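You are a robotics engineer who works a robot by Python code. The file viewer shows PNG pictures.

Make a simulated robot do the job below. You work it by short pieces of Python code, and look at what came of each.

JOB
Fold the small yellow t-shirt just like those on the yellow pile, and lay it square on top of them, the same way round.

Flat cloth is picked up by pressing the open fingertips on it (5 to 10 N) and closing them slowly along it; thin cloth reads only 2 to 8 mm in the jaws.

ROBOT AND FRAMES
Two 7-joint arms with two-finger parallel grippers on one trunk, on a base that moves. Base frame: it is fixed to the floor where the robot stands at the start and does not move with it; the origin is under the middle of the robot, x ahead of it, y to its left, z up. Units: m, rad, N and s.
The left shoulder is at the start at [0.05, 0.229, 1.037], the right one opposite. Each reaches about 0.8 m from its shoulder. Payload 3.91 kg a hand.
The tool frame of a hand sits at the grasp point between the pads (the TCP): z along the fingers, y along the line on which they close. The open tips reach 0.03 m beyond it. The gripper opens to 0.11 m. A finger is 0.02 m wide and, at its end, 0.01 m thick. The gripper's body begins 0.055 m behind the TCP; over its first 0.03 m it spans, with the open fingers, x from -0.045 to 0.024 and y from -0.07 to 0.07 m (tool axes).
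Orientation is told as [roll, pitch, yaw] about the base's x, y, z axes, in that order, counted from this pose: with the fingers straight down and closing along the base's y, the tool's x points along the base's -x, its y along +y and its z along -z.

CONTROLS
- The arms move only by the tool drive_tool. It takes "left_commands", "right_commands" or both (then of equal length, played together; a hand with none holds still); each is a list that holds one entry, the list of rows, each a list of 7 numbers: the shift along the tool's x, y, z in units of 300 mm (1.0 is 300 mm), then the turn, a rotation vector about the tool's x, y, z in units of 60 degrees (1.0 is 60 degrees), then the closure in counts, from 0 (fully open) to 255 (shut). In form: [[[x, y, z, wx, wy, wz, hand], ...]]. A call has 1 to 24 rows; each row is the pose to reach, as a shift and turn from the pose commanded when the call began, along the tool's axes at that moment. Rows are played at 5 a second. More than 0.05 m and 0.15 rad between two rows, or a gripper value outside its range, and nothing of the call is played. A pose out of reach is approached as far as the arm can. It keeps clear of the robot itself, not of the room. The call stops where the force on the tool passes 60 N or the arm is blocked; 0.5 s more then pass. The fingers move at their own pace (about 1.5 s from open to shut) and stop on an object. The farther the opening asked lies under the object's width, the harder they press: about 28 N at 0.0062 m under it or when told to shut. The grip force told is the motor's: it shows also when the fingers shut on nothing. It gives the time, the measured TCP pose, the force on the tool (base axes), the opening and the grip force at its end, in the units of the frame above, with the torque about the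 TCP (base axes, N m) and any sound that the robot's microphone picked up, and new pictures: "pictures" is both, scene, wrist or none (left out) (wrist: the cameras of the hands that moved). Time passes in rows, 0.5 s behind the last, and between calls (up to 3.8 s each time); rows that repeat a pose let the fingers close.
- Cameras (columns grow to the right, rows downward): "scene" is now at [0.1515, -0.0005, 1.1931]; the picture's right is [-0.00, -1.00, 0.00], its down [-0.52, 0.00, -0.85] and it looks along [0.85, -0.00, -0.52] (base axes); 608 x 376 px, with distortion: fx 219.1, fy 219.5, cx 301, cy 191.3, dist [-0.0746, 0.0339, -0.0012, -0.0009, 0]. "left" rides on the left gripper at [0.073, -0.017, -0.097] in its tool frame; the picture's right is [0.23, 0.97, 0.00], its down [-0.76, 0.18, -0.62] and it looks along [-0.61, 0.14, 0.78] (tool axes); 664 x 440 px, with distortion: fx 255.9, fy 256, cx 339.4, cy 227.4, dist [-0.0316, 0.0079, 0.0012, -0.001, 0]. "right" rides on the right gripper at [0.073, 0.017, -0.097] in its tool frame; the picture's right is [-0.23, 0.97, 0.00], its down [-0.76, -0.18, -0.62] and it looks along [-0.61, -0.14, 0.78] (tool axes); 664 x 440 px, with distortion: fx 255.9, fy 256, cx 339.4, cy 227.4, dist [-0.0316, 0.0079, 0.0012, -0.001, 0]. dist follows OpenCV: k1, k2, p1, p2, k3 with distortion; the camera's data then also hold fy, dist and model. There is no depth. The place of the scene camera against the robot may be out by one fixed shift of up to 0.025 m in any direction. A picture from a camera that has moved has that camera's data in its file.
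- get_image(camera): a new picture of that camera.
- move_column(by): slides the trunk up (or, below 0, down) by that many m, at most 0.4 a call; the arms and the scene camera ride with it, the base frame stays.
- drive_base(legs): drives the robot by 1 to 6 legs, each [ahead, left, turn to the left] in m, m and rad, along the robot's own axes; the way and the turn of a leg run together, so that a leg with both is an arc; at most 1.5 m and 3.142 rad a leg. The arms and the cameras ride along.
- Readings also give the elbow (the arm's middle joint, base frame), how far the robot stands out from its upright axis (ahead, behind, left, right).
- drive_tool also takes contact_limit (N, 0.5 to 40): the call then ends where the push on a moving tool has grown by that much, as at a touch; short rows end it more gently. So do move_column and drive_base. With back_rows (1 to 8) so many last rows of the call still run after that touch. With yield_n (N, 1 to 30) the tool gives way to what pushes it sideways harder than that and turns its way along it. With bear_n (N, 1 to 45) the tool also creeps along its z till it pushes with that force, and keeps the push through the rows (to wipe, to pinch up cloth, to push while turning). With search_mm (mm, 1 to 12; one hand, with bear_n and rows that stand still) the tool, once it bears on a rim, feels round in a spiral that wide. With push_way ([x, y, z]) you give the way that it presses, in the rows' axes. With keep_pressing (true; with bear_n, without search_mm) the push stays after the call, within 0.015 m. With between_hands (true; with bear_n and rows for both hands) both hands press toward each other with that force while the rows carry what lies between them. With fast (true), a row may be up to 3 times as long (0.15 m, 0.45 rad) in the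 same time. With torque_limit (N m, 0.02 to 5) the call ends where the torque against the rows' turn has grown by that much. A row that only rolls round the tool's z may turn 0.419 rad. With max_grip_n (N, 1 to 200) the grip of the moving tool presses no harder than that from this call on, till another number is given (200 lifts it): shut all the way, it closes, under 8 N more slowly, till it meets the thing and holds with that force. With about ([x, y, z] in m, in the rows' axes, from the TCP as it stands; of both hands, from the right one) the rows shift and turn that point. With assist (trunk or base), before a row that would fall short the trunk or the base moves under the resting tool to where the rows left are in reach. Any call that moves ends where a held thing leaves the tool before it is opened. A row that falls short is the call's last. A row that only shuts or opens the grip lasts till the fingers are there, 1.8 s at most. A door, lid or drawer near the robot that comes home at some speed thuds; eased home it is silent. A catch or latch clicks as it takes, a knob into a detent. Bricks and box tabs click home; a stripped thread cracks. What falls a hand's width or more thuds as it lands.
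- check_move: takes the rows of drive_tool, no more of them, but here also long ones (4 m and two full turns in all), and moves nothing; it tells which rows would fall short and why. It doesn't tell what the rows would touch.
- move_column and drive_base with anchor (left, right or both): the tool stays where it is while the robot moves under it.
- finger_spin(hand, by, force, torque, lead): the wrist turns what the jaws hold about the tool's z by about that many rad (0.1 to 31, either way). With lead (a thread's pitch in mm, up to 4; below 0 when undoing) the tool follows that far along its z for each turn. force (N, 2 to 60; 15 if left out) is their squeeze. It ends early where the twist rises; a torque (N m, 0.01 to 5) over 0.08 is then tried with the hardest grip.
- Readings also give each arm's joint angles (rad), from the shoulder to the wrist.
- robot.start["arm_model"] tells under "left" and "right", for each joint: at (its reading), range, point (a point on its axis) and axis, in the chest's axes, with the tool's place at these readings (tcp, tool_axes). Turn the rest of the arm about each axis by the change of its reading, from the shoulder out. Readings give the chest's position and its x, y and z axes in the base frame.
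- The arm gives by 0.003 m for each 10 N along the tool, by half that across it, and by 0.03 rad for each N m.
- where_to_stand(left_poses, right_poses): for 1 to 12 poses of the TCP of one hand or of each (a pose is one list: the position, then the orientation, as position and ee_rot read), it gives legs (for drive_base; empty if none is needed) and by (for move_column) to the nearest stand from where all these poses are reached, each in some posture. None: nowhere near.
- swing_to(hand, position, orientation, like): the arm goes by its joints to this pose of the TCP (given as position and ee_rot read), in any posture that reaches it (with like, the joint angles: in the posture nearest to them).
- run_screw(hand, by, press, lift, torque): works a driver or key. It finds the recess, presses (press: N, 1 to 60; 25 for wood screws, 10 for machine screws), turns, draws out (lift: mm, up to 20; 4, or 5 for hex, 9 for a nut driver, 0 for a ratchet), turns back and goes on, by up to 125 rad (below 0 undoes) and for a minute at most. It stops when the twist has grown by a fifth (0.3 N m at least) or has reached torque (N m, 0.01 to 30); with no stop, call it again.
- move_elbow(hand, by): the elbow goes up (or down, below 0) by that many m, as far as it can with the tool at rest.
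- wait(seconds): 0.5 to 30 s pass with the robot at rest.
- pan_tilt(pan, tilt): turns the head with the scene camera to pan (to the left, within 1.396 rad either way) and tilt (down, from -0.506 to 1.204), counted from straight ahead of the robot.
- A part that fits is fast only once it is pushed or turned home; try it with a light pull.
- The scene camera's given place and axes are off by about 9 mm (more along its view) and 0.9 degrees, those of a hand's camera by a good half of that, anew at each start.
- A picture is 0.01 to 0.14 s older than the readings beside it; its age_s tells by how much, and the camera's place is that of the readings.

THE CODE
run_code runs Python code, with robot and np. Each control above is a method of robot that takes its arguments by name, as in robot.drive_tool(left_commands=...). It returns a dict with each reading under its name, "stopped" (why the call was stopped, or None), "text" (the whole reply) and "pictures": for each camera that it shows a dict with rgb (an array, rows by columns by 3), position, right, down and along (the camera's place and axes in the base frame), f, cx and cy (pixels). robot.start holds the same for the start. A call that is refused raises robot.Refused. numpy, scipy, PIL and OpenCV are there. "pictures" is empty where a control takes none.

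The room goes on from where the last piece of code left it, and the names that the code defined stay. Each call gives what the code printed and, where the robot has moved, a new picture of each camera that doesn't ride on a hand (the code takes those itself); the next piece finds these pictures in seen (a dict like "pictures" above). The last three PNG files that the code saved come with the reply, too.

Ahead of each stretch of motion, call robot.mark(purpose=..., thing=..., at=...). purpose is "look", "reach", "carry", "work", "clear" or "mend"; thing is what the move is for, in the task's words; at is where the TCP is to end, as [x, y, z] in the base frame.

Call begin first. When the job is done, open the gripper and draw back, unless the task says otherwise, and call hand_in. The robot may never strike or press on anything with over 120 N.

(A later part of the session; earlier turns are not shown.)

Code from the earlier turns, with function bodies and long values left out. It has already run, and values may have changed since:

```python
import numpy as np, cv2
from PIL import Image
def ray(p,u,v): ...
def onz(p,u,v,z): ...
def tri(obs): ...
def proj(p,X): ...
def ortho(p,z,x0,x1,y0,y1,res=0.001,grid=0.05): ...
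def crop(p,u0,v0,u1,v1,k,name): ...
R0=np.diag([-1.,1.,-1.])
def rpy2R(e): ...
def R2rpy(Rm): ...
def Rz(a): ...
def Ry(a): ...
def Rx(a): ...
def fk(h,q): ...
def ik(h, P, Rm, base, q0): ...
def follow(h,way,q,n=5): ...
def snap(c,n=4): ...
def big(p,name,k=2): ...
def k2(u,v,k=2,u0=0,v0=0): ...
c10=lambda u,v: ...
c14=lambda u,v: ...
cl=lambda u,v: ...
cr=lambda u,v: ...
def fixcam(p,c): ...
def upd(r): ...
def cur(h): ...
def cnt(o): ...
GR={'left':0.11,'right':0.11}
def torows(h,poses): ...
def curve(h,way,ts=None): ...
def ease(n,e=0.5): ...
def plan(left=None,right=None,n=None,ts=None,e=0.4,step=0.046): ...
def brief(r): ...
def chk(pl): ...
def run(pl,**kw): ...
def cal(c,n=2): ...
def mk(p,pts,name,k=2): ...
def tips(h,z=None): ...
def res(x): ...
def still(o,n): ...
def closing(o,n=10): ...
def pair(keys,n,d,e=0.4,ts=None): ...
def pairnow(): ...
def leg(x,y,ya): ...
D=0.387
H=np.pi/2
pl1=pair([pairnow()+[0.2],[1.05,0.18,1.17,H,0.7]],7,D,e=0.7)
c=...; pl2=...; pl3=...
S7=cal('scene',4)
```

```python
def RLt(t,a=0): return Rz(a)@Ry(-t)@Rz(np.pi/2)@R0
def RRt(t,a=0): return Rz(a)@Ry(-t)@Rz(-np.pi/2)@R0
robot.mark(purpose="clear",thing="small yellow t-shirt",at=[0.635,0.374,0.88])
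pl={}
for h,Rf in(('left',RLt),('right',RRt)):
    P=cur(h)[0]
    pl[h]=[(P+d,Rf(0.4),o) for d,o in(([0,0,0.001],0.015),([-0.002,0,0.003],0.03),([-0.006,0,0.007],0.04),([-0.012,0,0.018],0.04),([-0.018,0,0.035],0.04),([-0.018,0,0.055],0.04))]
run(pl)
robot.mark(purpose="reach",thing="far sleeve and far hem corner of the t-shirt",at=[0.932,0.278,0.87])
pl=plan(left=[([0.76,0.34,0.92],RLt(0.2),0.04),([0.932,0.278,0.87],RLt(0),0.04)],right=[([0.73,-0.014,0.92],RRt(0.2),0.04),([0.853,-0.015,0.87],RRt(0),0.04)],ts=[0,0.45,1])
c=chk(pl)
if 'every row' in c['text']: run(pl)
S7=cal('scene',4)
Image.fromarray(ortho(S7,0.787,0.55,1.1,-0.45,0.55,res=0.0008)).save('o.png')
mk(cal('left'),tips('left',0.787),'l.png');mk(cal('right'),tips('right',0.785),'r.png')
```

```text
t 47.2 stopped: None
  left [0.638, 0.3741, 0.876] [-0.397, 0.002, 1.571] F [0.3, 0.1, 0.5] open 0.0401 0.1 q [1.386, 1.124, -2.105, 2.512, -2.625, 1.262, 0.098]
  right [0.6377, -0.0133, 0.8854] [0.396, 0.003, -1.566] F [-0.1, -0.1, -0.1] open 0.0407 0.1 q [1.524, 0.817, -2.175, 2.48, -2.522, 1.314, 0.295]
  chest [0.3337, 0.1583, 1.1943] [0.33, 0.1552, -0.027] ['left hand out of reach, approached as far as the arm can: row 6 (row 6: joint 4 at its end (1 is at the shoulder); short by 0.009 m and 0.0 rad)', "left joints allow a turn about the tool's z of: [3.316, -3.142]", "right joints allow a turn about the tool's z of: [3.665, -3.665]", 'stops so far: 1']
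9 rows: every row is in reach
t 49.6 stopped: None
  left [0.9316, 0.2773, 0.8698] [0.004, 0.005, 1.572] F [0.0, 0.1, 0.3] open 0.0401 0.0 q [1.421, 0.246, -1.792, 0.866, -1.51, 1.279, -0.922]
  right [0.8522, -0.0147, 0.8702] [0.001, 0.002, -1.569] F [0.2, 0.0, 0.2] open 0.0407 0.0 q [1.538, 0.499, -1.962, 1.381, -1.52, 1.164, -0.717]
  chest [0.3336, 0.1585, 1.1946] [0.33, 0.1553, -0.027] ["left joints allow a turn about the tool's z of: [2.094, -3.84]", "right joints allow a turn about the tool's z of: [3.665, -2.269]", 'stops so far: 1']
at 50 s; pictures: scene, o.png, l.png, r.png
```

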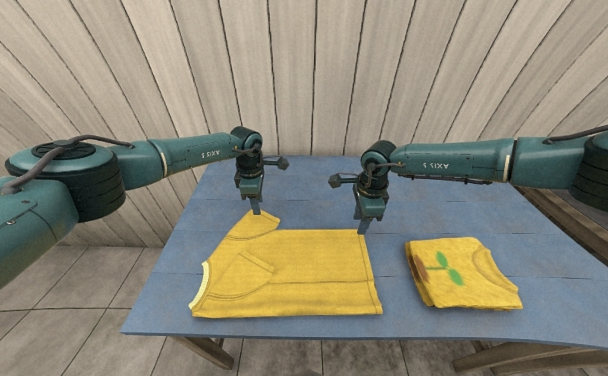

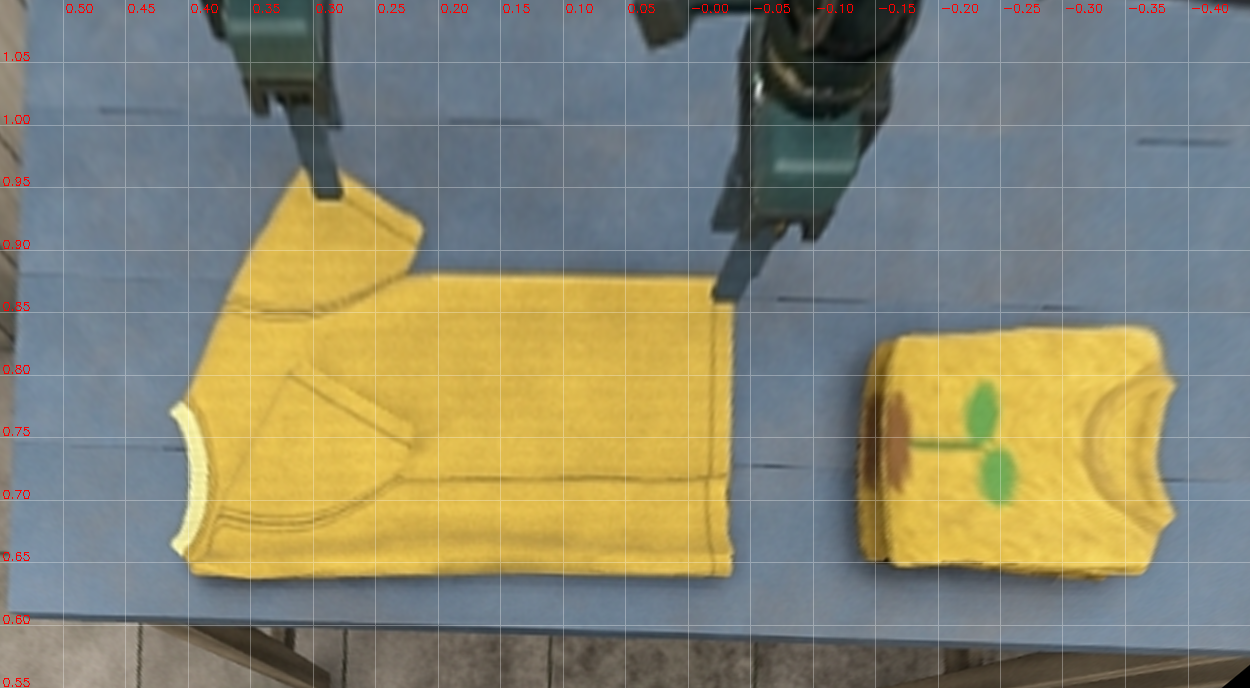

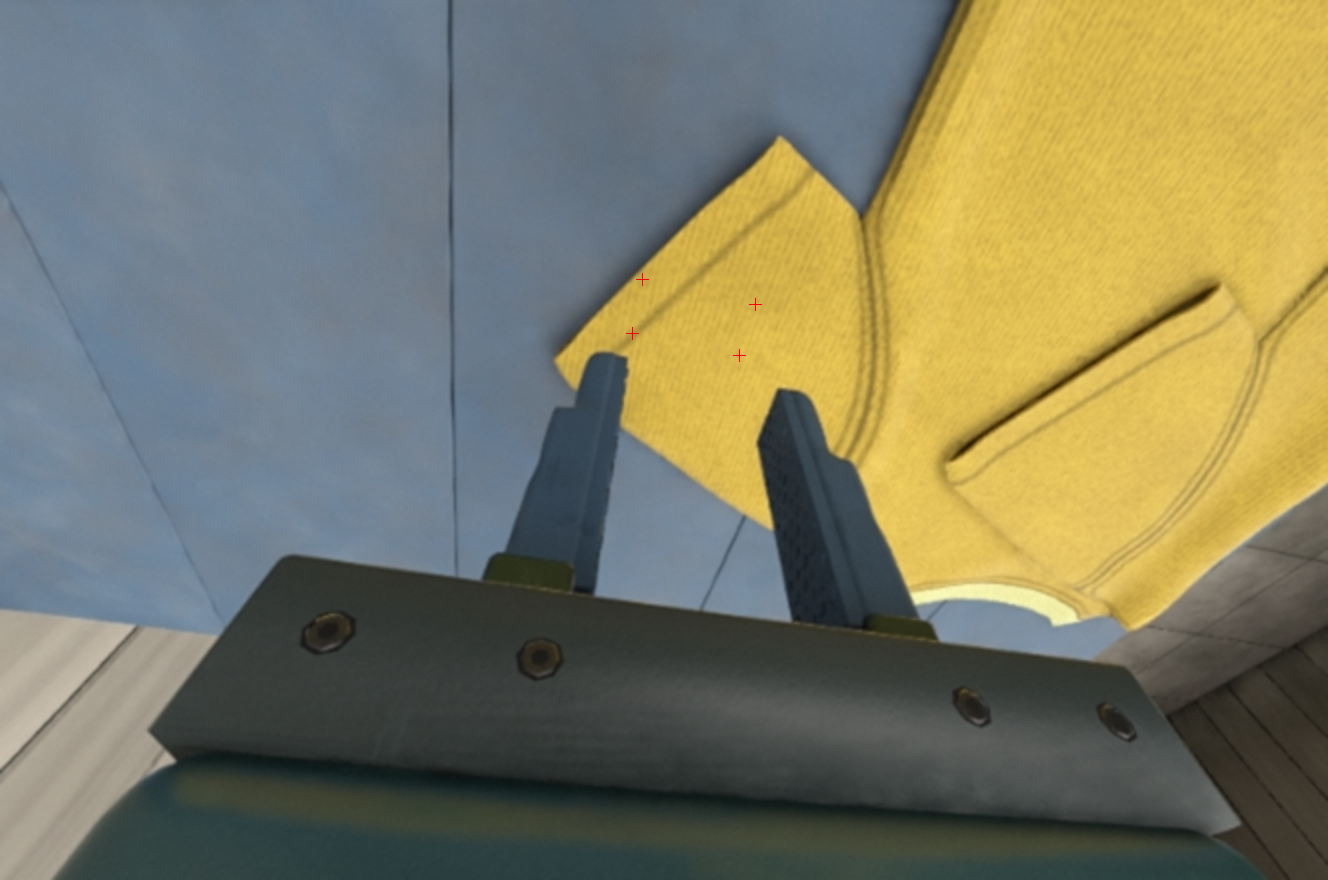

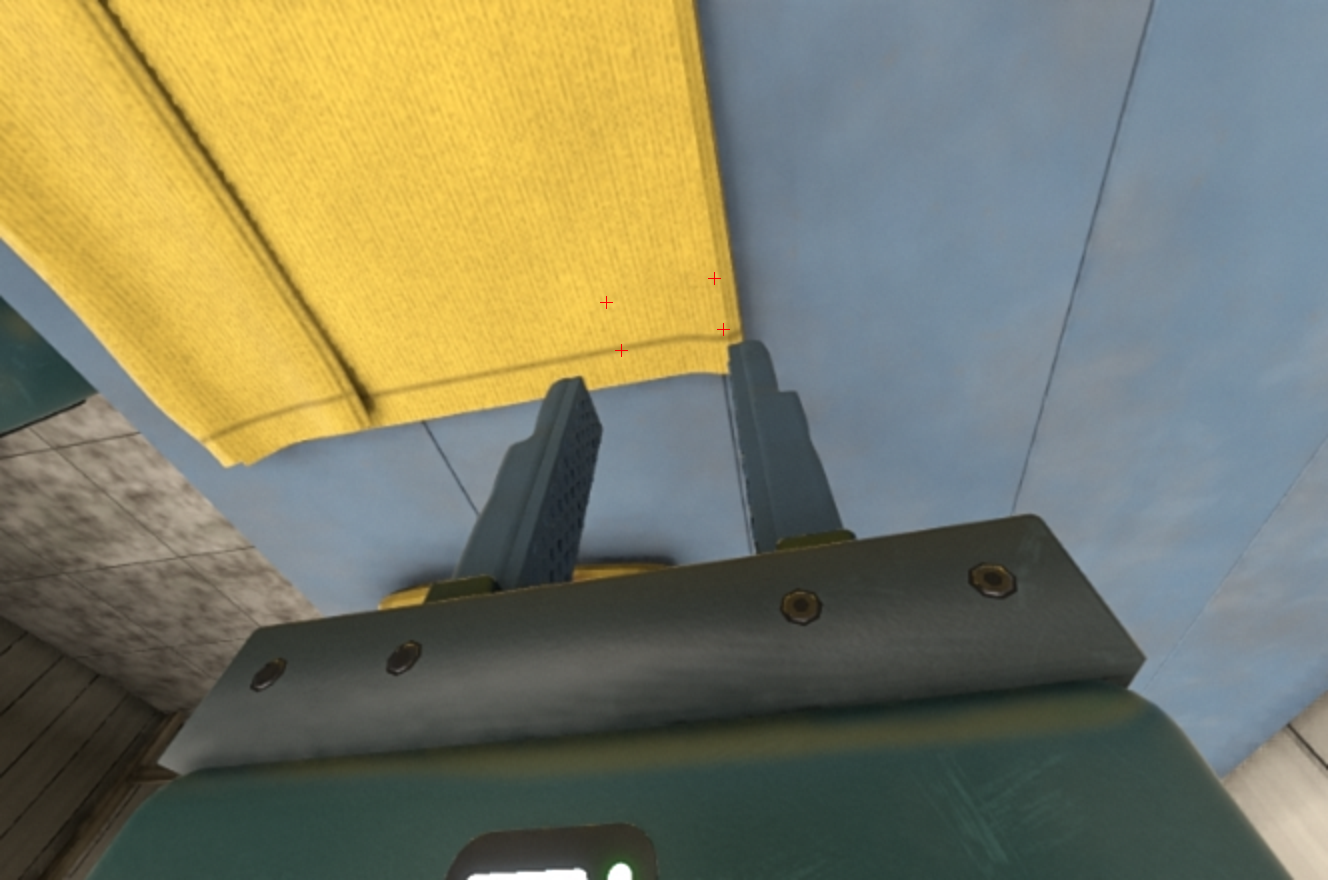

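```python
L8,R8=cal('left'),cal('right')
Image.fromarray(ortho(L8,0.789,0.6,1.0,0.1,0.5,res=0.0004,grid=0.02)).save('l.png')
Image.fromarray(ortho(R8,0.787,0.6,1.0,-0.15,0.25,res=0.0004,grid=0.02)).save('r.png')
S7=cal('scene',8)
Image.fromarray(ortho(S7,0.789,0.6,1.0,-0.1,0.46,res=0.0004,grid=0.02)).save('o.png')
```

```text
at 50 s; pictures: l.png, r.png, o.png
```

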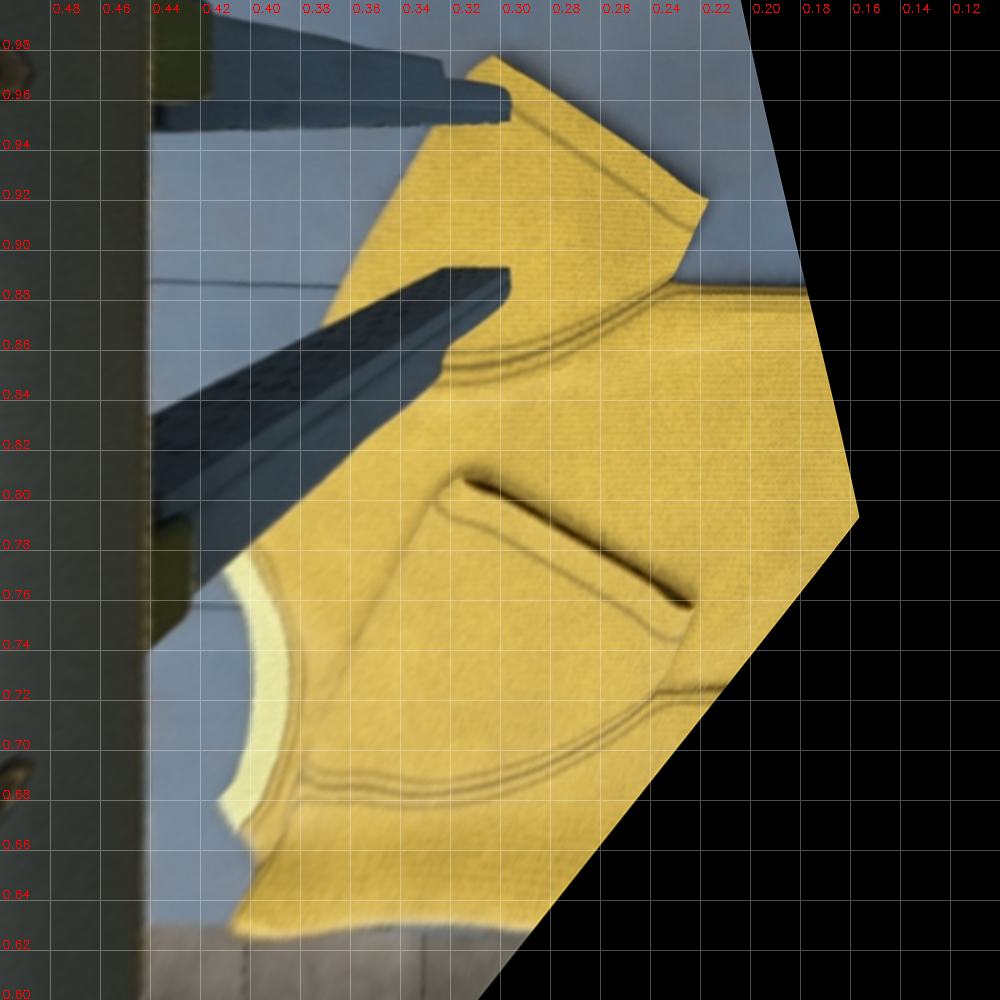

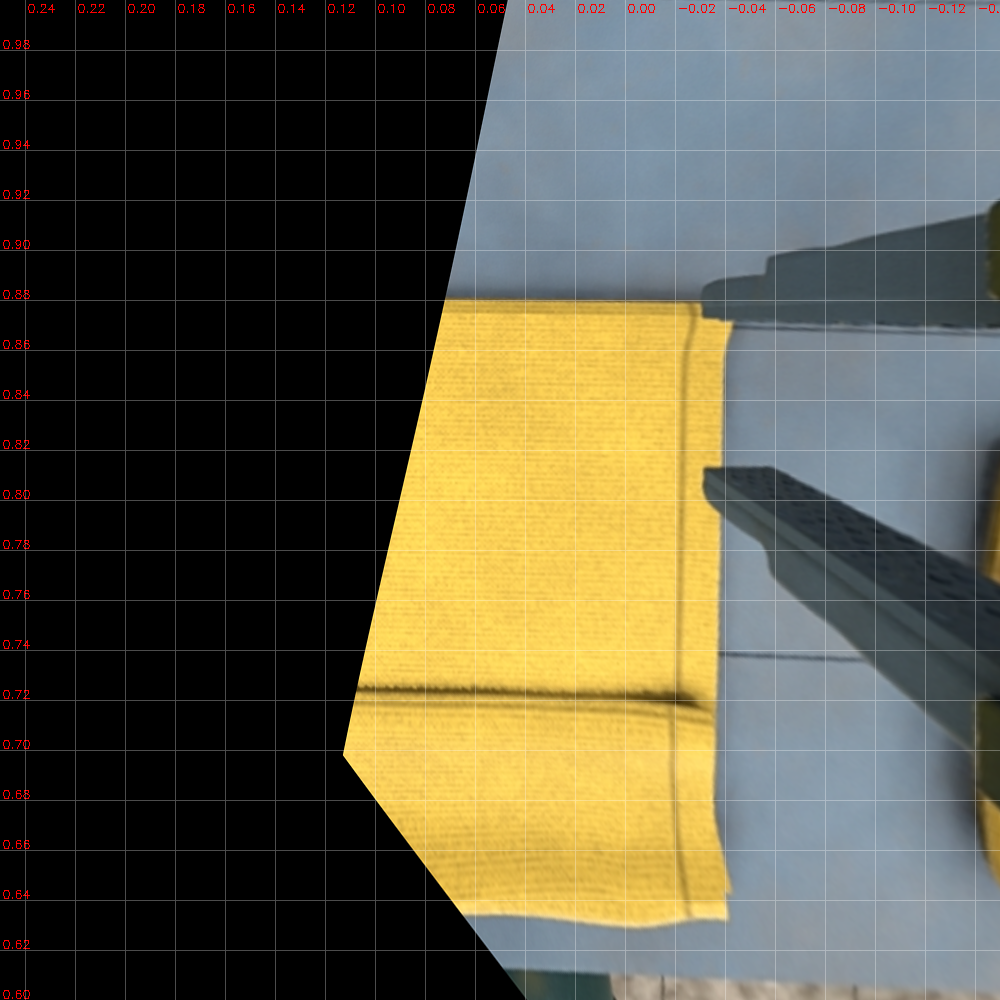

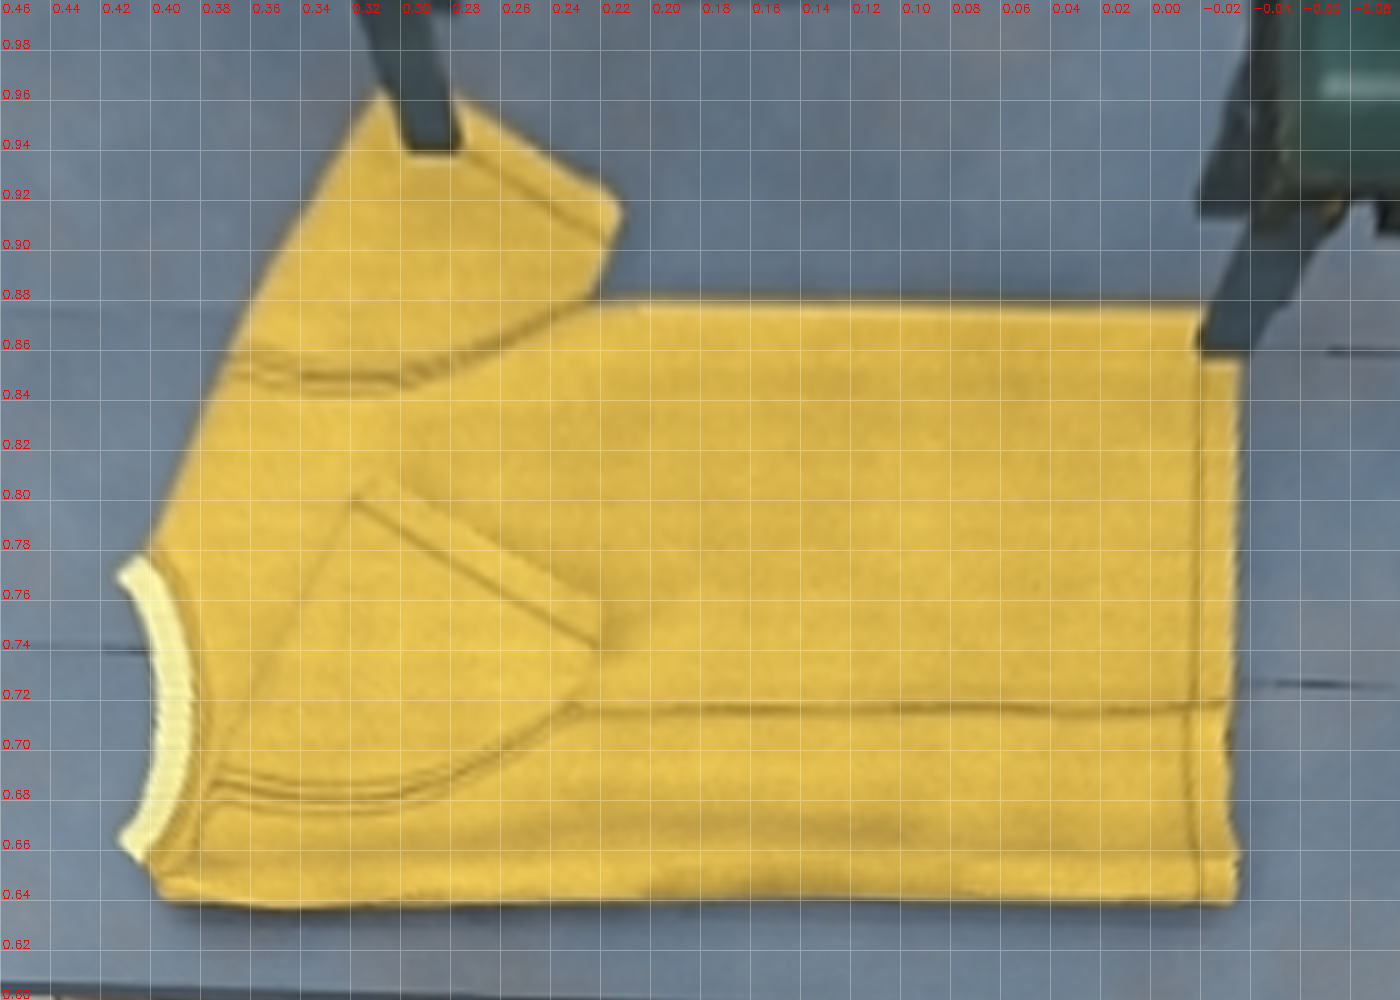

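```python
pl=plan(left=[([0.934,0.281,0.823],RLt(0),0.04)],right=[([0.853,-0.019,0.821],RRt(0),0.04)],n=4,e=0.6)
run(pl)
r=upd(robot.drive_tool(left_commands=[still(0.04,4)],right_commands=[still(0.04,4)],bear_n=7));brief(r)
def pinch(sh,o0,f=7,ops=None):
    ops=ops or list(np.arange(o0-0.006,0.0135,-0.006))+[0,0]
    cm={}
    for h,d in sh.items():
        P,Rm=cur(h)
        cm[h+'_commands']=[torows(h,[(P+np.array(d)*(o0-max(o,0.004))/(o0-0.004),Rm,o) for o in ops])];GR[h]=0
    r=upd(robot.drive_tool(**cm,bear_n=f));brief(r);return r
if min(r['left_contact_force'][2],r['right_contact_force'][2])>4:
    r=pinch({'left':[-0.016,0,0],'right':[-0.016,0,0]},0.04)
big(snap('left',1),'l.png');big(snap('right',1),'r.png')
Image.fromarray(ortho(cal('scene',4),0.789,0.55,1.1,-0.15,0.5,res=0.0006)).save('o.png')
```

```text
t 50.8 stopped: None
  left [0.9342, 0.2806, 0.8222] [0.002, -0.005, 1.573] F [0.3, 0.0, 0.2] open 0.0401 0.1 q [1.33, 0.183, -1.803, 0.717, -1.525, 1.216, -0.991]
  right [0.8535, -0.0197, 0.8201] [-0.002, -0.007, -1.572] F [0.4, 0.1, 0.1] open 0.0407 0.1 q [1.44, 0.461, -1.983, 1.283, -1.559, 1.093, -0.745]
  chest [0.3338, 0.1581, 1.1946] [0.33, 0.1552, -0.027] ["left joints allow a turn about the tool's z of: [1.92, -4.014]", "right joints allow a turn about the tool's z of: [3.665, -2.269]", 'stops so far: 1']
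t 52.5 stopped: None
  left [0.9347, 0.281, 0.8195] [-0.004, -0.003, 1.575] F [-1.6, 0.8, 6.9] open 0.04 0.0 q [1.323, 0.176, -1.803, 0.702, -1.527, 1.208, -0.998]
  right [0.8548, -0.0196, 0.8136] [0.0, -0.007, -1.574] F [0.7, -0.6, 7.1] open 0.0394 0.1 q [1.422, 0.449, -1.981, 1.257, -1.56, 1.084, -0.756]
  chest [0.3327, 0.1585, 1.1947] [0.3301, 0.1552, -0.027] ["left joints allow a turn about the tool's z of: [1.92, -4.014]", "right joints allow a turn about the tool's z of: [3.665, -2.094]", 'stops so far: 1']
t 54.0 stopped: None
  left [0.9202, 0.2813, 0.8193] [-0.01, 0.0, 1.566] F [1.7, -0.2, 6.1] open 0.0031 28.4 q [1.337, 0.246, -1.819, 0.857, -1.553, 1.185, -0.915]
  right [0.8395, -0.0193, 0.8135] [0.009, -0.004, -1.572] F [1.8, 0.2, 6.9] open 0.0034 28.3 q [1.433, 0.487, -1.995, 1.351, -1.599, 1.066, -0.693]
  chest [0.3329, 0.1585, 1.1947] [0.3301, 0.1552, -0.027] ["left joints allow a turn about the tool's z of: [2.094, -3.84]", "right joints allow a turn about the tool's z of: [3.665, -2.269]", 'stops so far: 1']
at 54 s; pictures: scene, l.png, r.png, o.png
```

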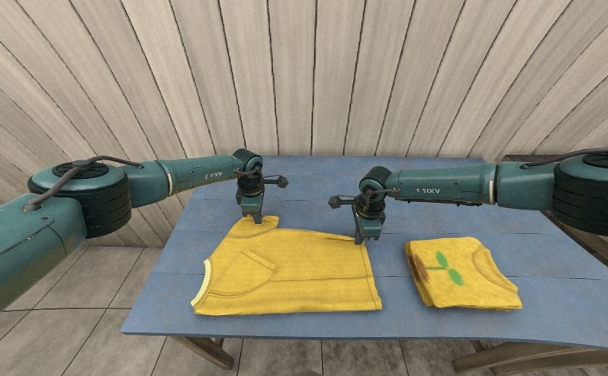

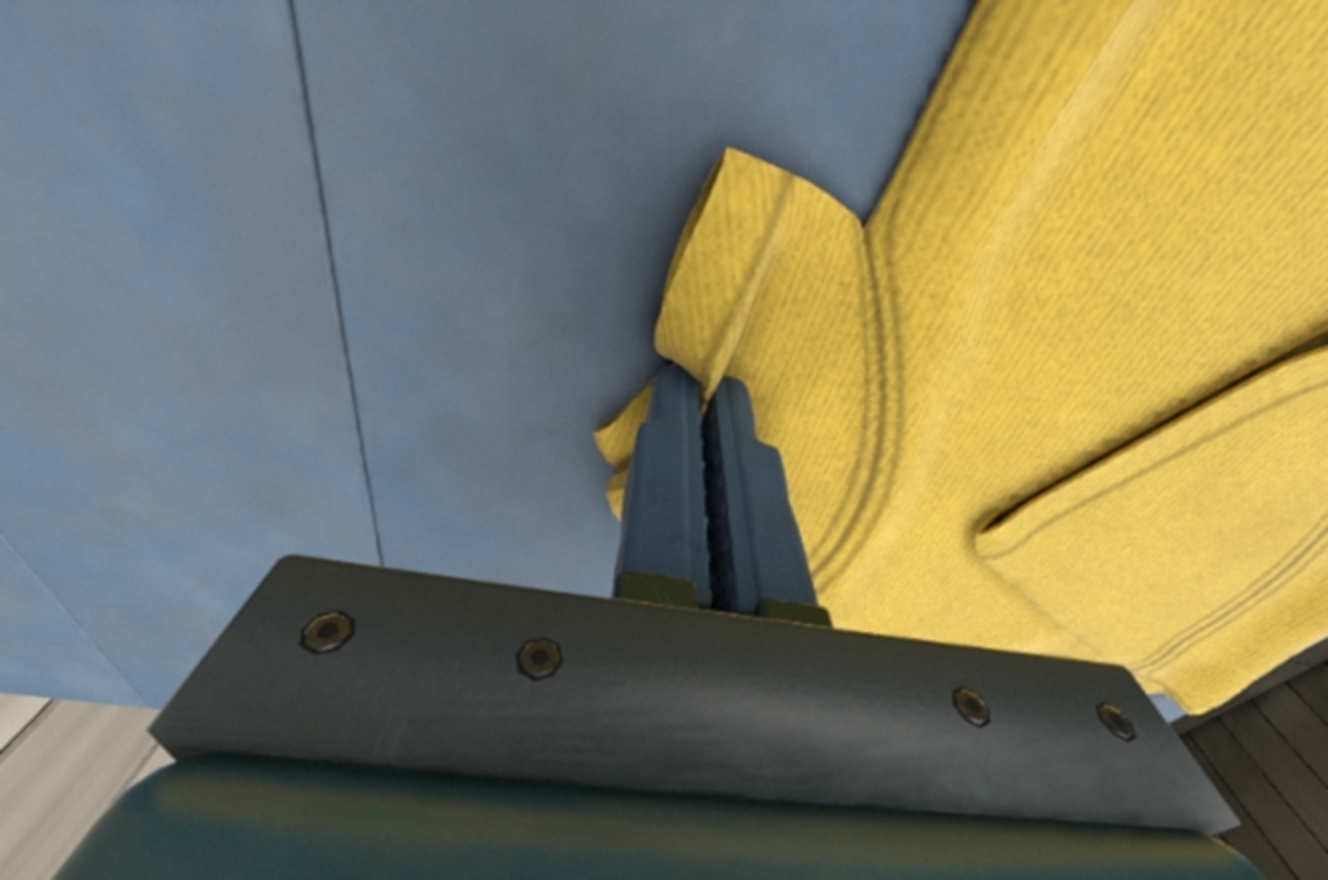

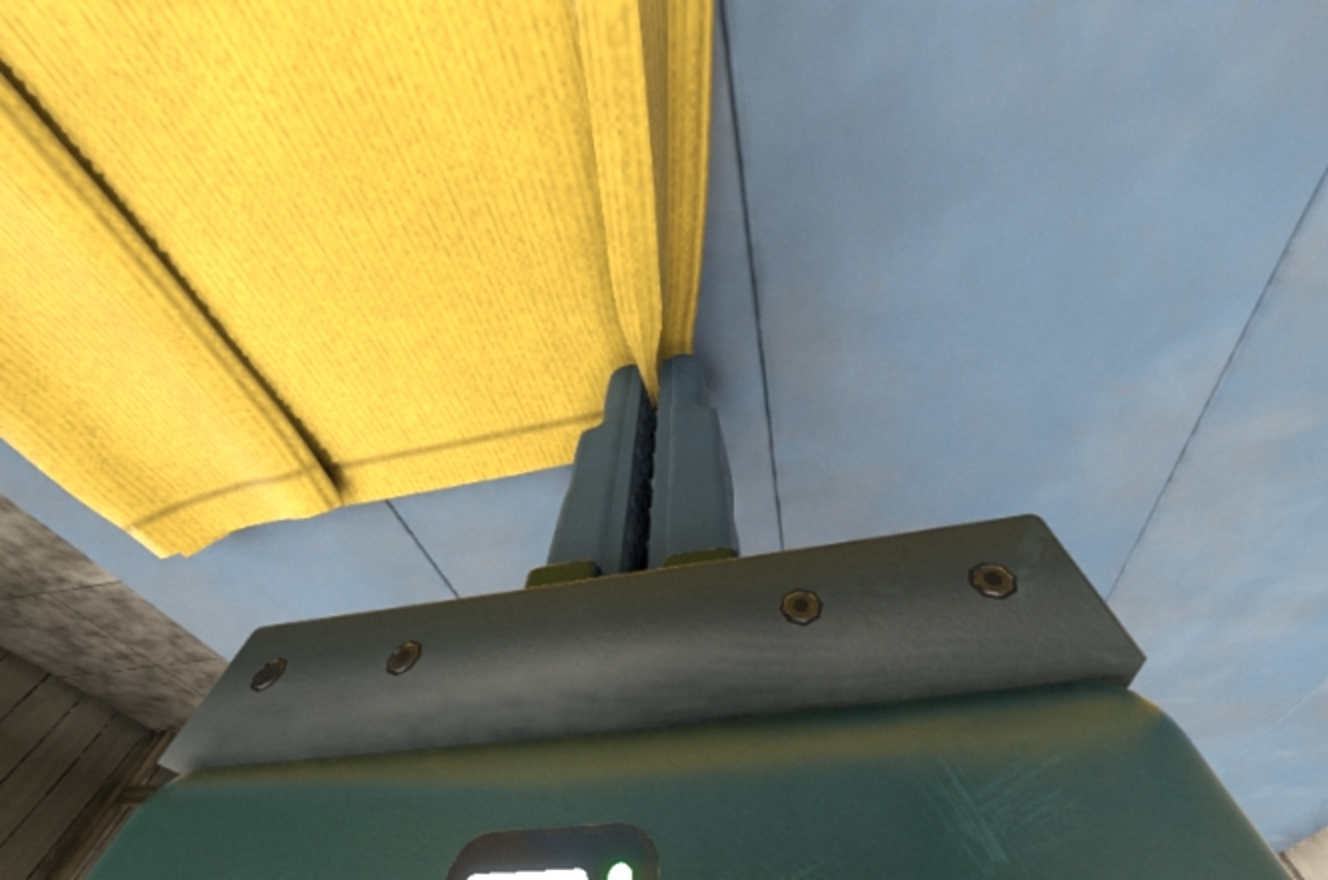

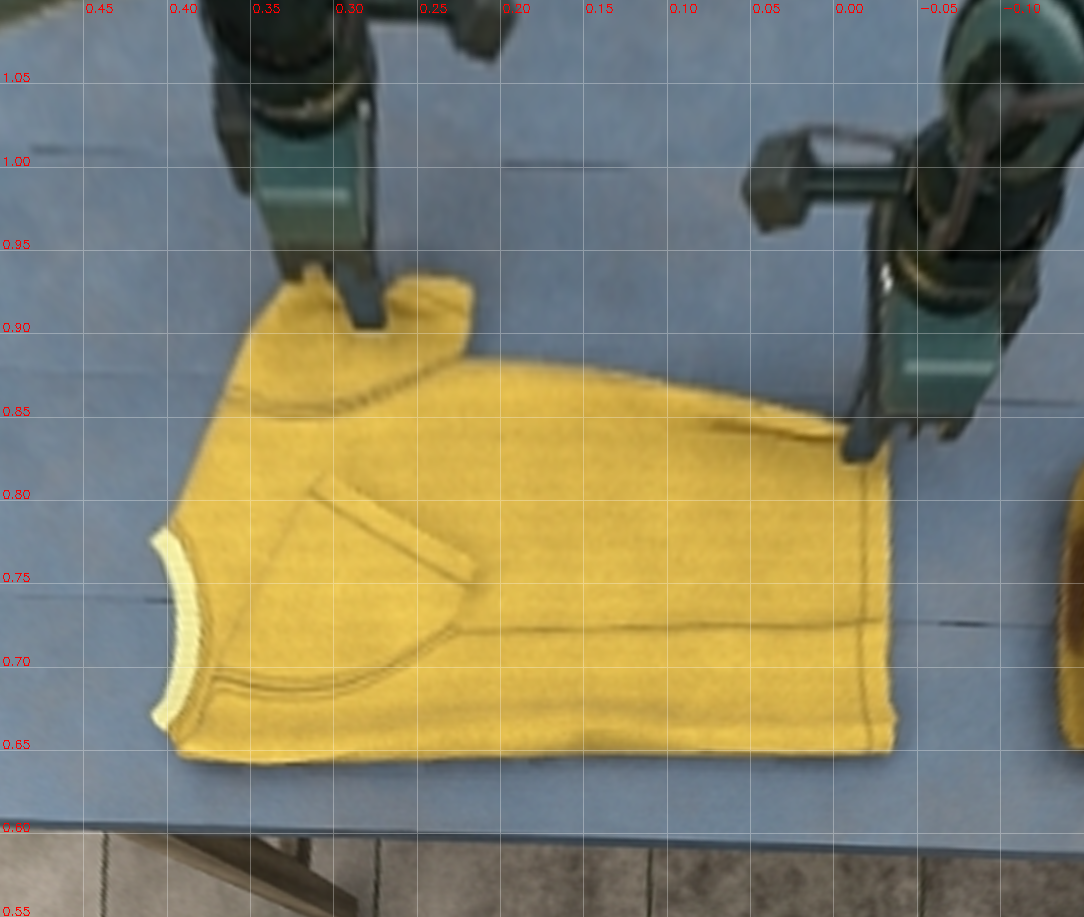

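```python
robot.mark(purpose="work",thing="fold the far side and sleeve of the t-shirt in",at=[0.70,0.281,0.836])
def tipway(keys,y,z0,Rf):
    out=[]
    for x,hh,t in keys:
        Rm=Rf(t);out.append((np.array([x,y,z0+hh])-Rm[:,2]*0.03,Rm,0))
    return out
for tl in (0.75,0.65,0.55,0.45):
    wl=tipway([(0.897,0.05,0.2*tl),(0.83,0.09,0.5*tl),(0.765,0.07,0.8*tl),(0.720,0.023,tl)],0.281,0.7895,RLt)
    wr=tipway([(0.835,0.015,0.2),(0.821,0.028,0.45),(0.805,0.028,0.68),(0.793,0.021,0.8)],-0.019,0.7836,RRt)
    pl=plan(left=wl,right=wr,n=16,ts=[0,0.25,0.52,0.76,1],e=0.5)
    c=chk(pl)
    if 'every row' in c['text']:
        run(pl);break
big(snap('left',1),'l.png');big(snap('right',1),'r.png')
Image.fromarray(ortho(cal('scene',4),0.789,0.55,1.1,-0.15,0.5,res=0.0006)).save('o.png')
```

```text
16 rows: right hand would fall short: row 14, 15, 16 (row 14: joint 3, 5 at its end (1 is at the shoulder); short by 0.005 m and 0.035 rad; another posture of the arm reaches the last pose; with assist the robot looks for a place from which the rows are in reach)
16 rows: right hand would fall short: row 14, 15, 16 (row 14: joint 3, 5 at its end (1 is at the shoulder); short by 0.005 m and 0.035 rad; another posture of the arm reaches the last pose; with assist the robot looks for a place from which the rows are in reach)
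16 rows: right hand would fall short: row 14, 15, 16 (row 14: joint 3, 5 at its end (1 is at the shoulder); short by 0.005 m and 0.035 rad; another posture of the arm reaches the last pose; with assist the robot looks for a place from which the rows are in reach)
16 rows: right hand would fall short: row 14, 15, 16 (row 14: joint 3, 5 at its end (1 is at the shoulder); short by 0.005 m and 0.035 rad; another posture of the arm reaches the last pose; with assist the robot looks for a place from which the rows are in reach)
at 54 s; pictures: scene, l.png, r.png, o.png
```

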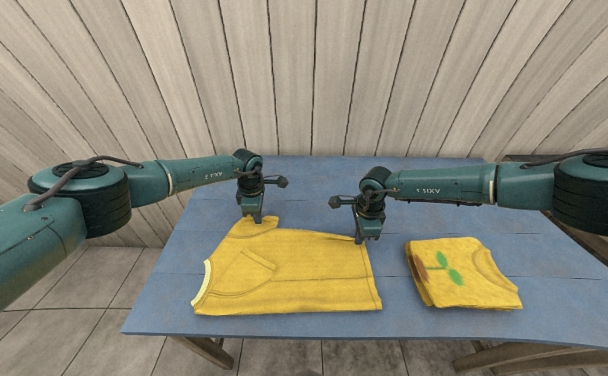

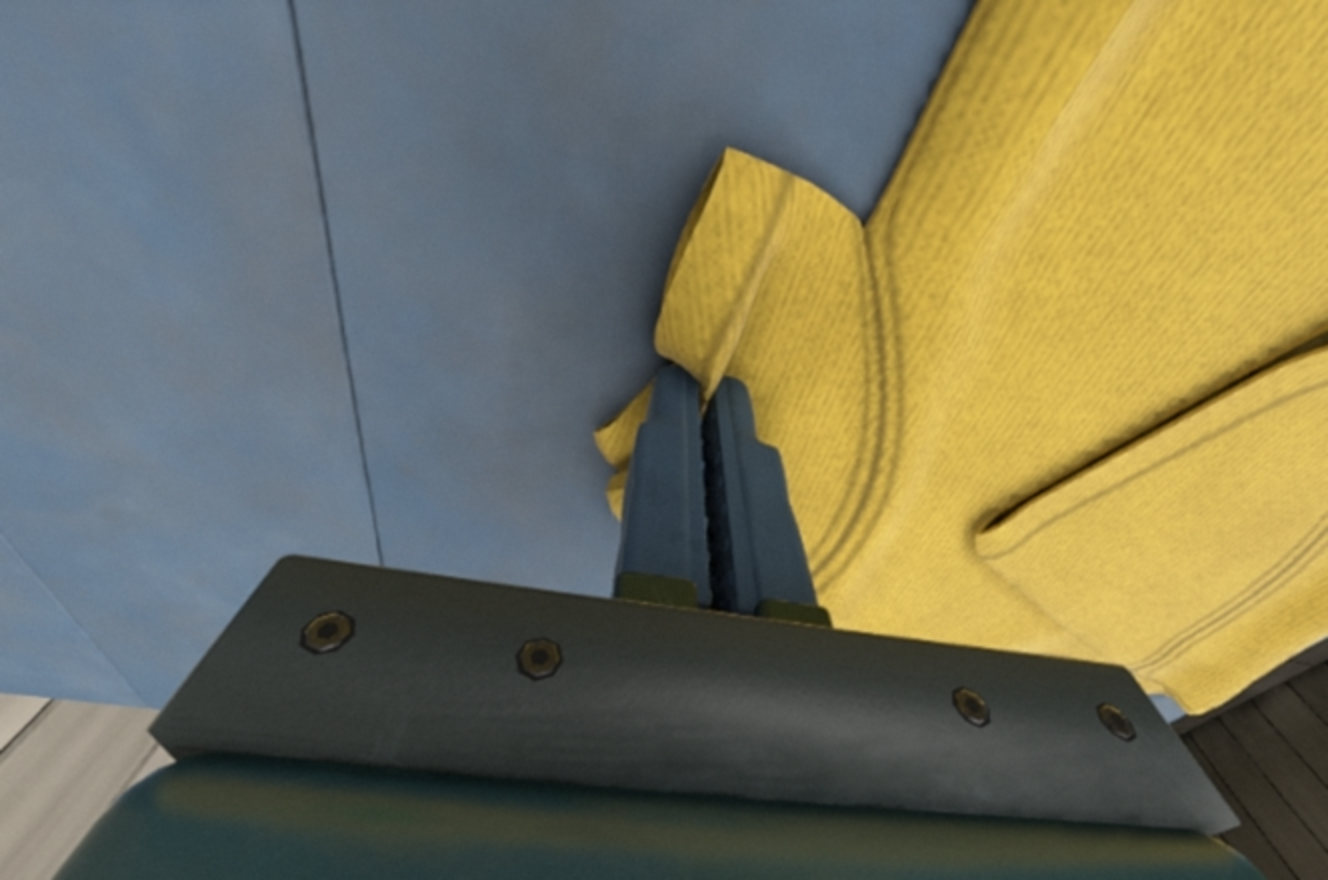

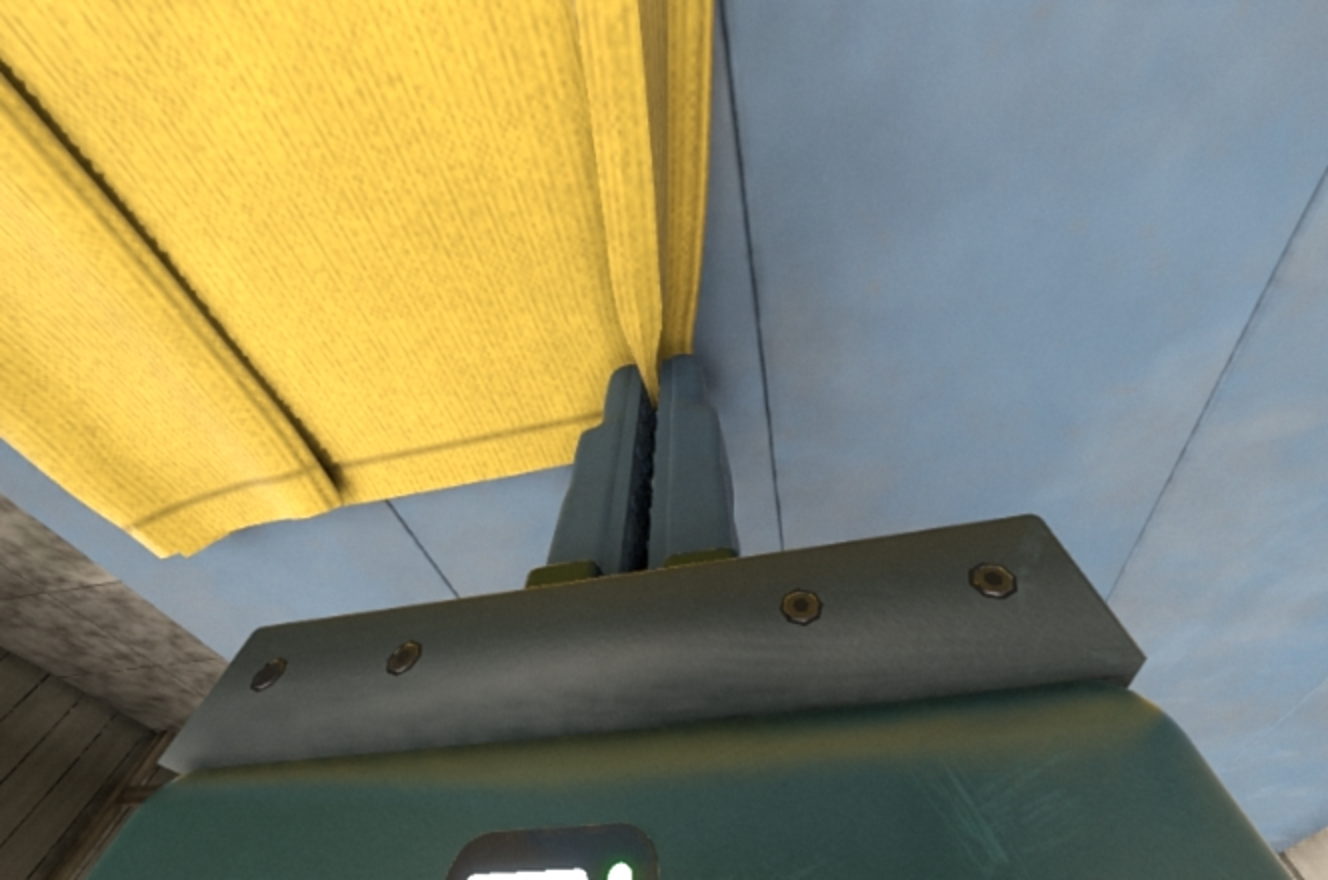

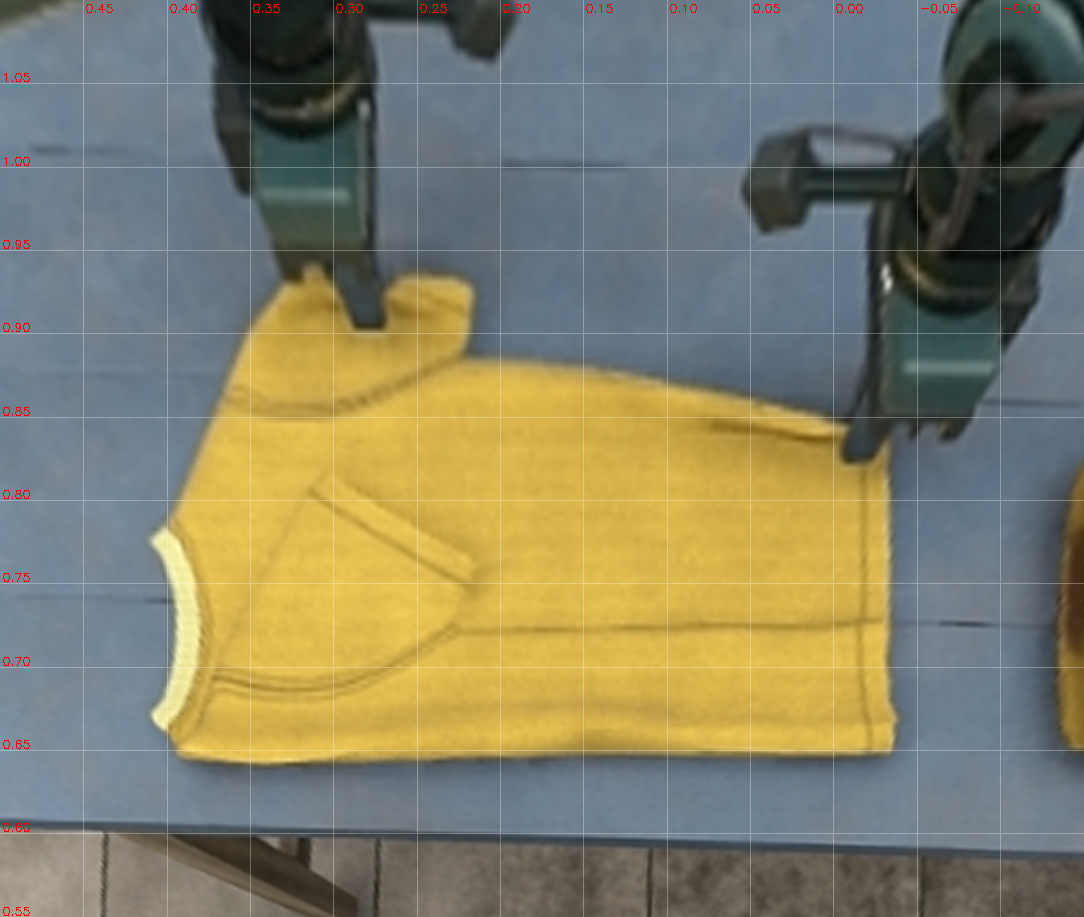

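```python
for tl,tr in ((0.7,0.68),(0.6,0.6)):
    wl=tipway([(0.897,0.05,0.2*tl),(0.83,0.09,0.5*tl),(0.765,0.07,0.8*tl),(0.720,0.023,tl)],0.281,0.7895,RLt)
    wr=tipway([(0.835,0.015,0.25*tr),(0.821,0.028,0.55*tr),(0.805,0.028,0.85*tr),(0.793,0.021,tr)],-0.019,0.7836,RRt)
    pl=plan(left=wl,right=wr,n=16,ts=[0,0.25,0.52,0.76,1],e=0.5)
    c=chk(pl)
    if 'every row' in c['text']:
        run(pl);break
big(snap('left',1),'l.png');big(snap('right',1),'r.png')
Image.fromarray(ortho(cal('scene',4),0.789,0.55,1.1,-0.15,0.5,res=0.0006)).save('o.png')
```

```text
16 rows: every row is in reach
t 57.8 stopped: None
  left [0.6988, 0.2811, 0.833] [-0.688, -0.005, 1.574] F [0.3, -0.4, 0.9] open 0.0029 27.9 q [1.504, 0.438, -2.414, 2.227, -2.85, 1.379, 0.731]
  right [0.7726, -0.0186, 0.8248] [0.67, -0.004, -1.573] F [0.1, 0.0, 0.0] open 0.0032 27.7 q [1.353, 0.724, -2.122, 2.023, -2.841, 1.107, 0.265]
  chest [0.3333, 0.1585, 1.1946] [0.33, 0.1552, -0.027] ["left joints allow a turn about the tool's z of: [3.84, -2.269]", "right joints allow a turn about the tool's z of: [2.967, -3.665]", 'stops so far: 1']
at 58 s; pictures: scene, l.png, r.png, o.png
```

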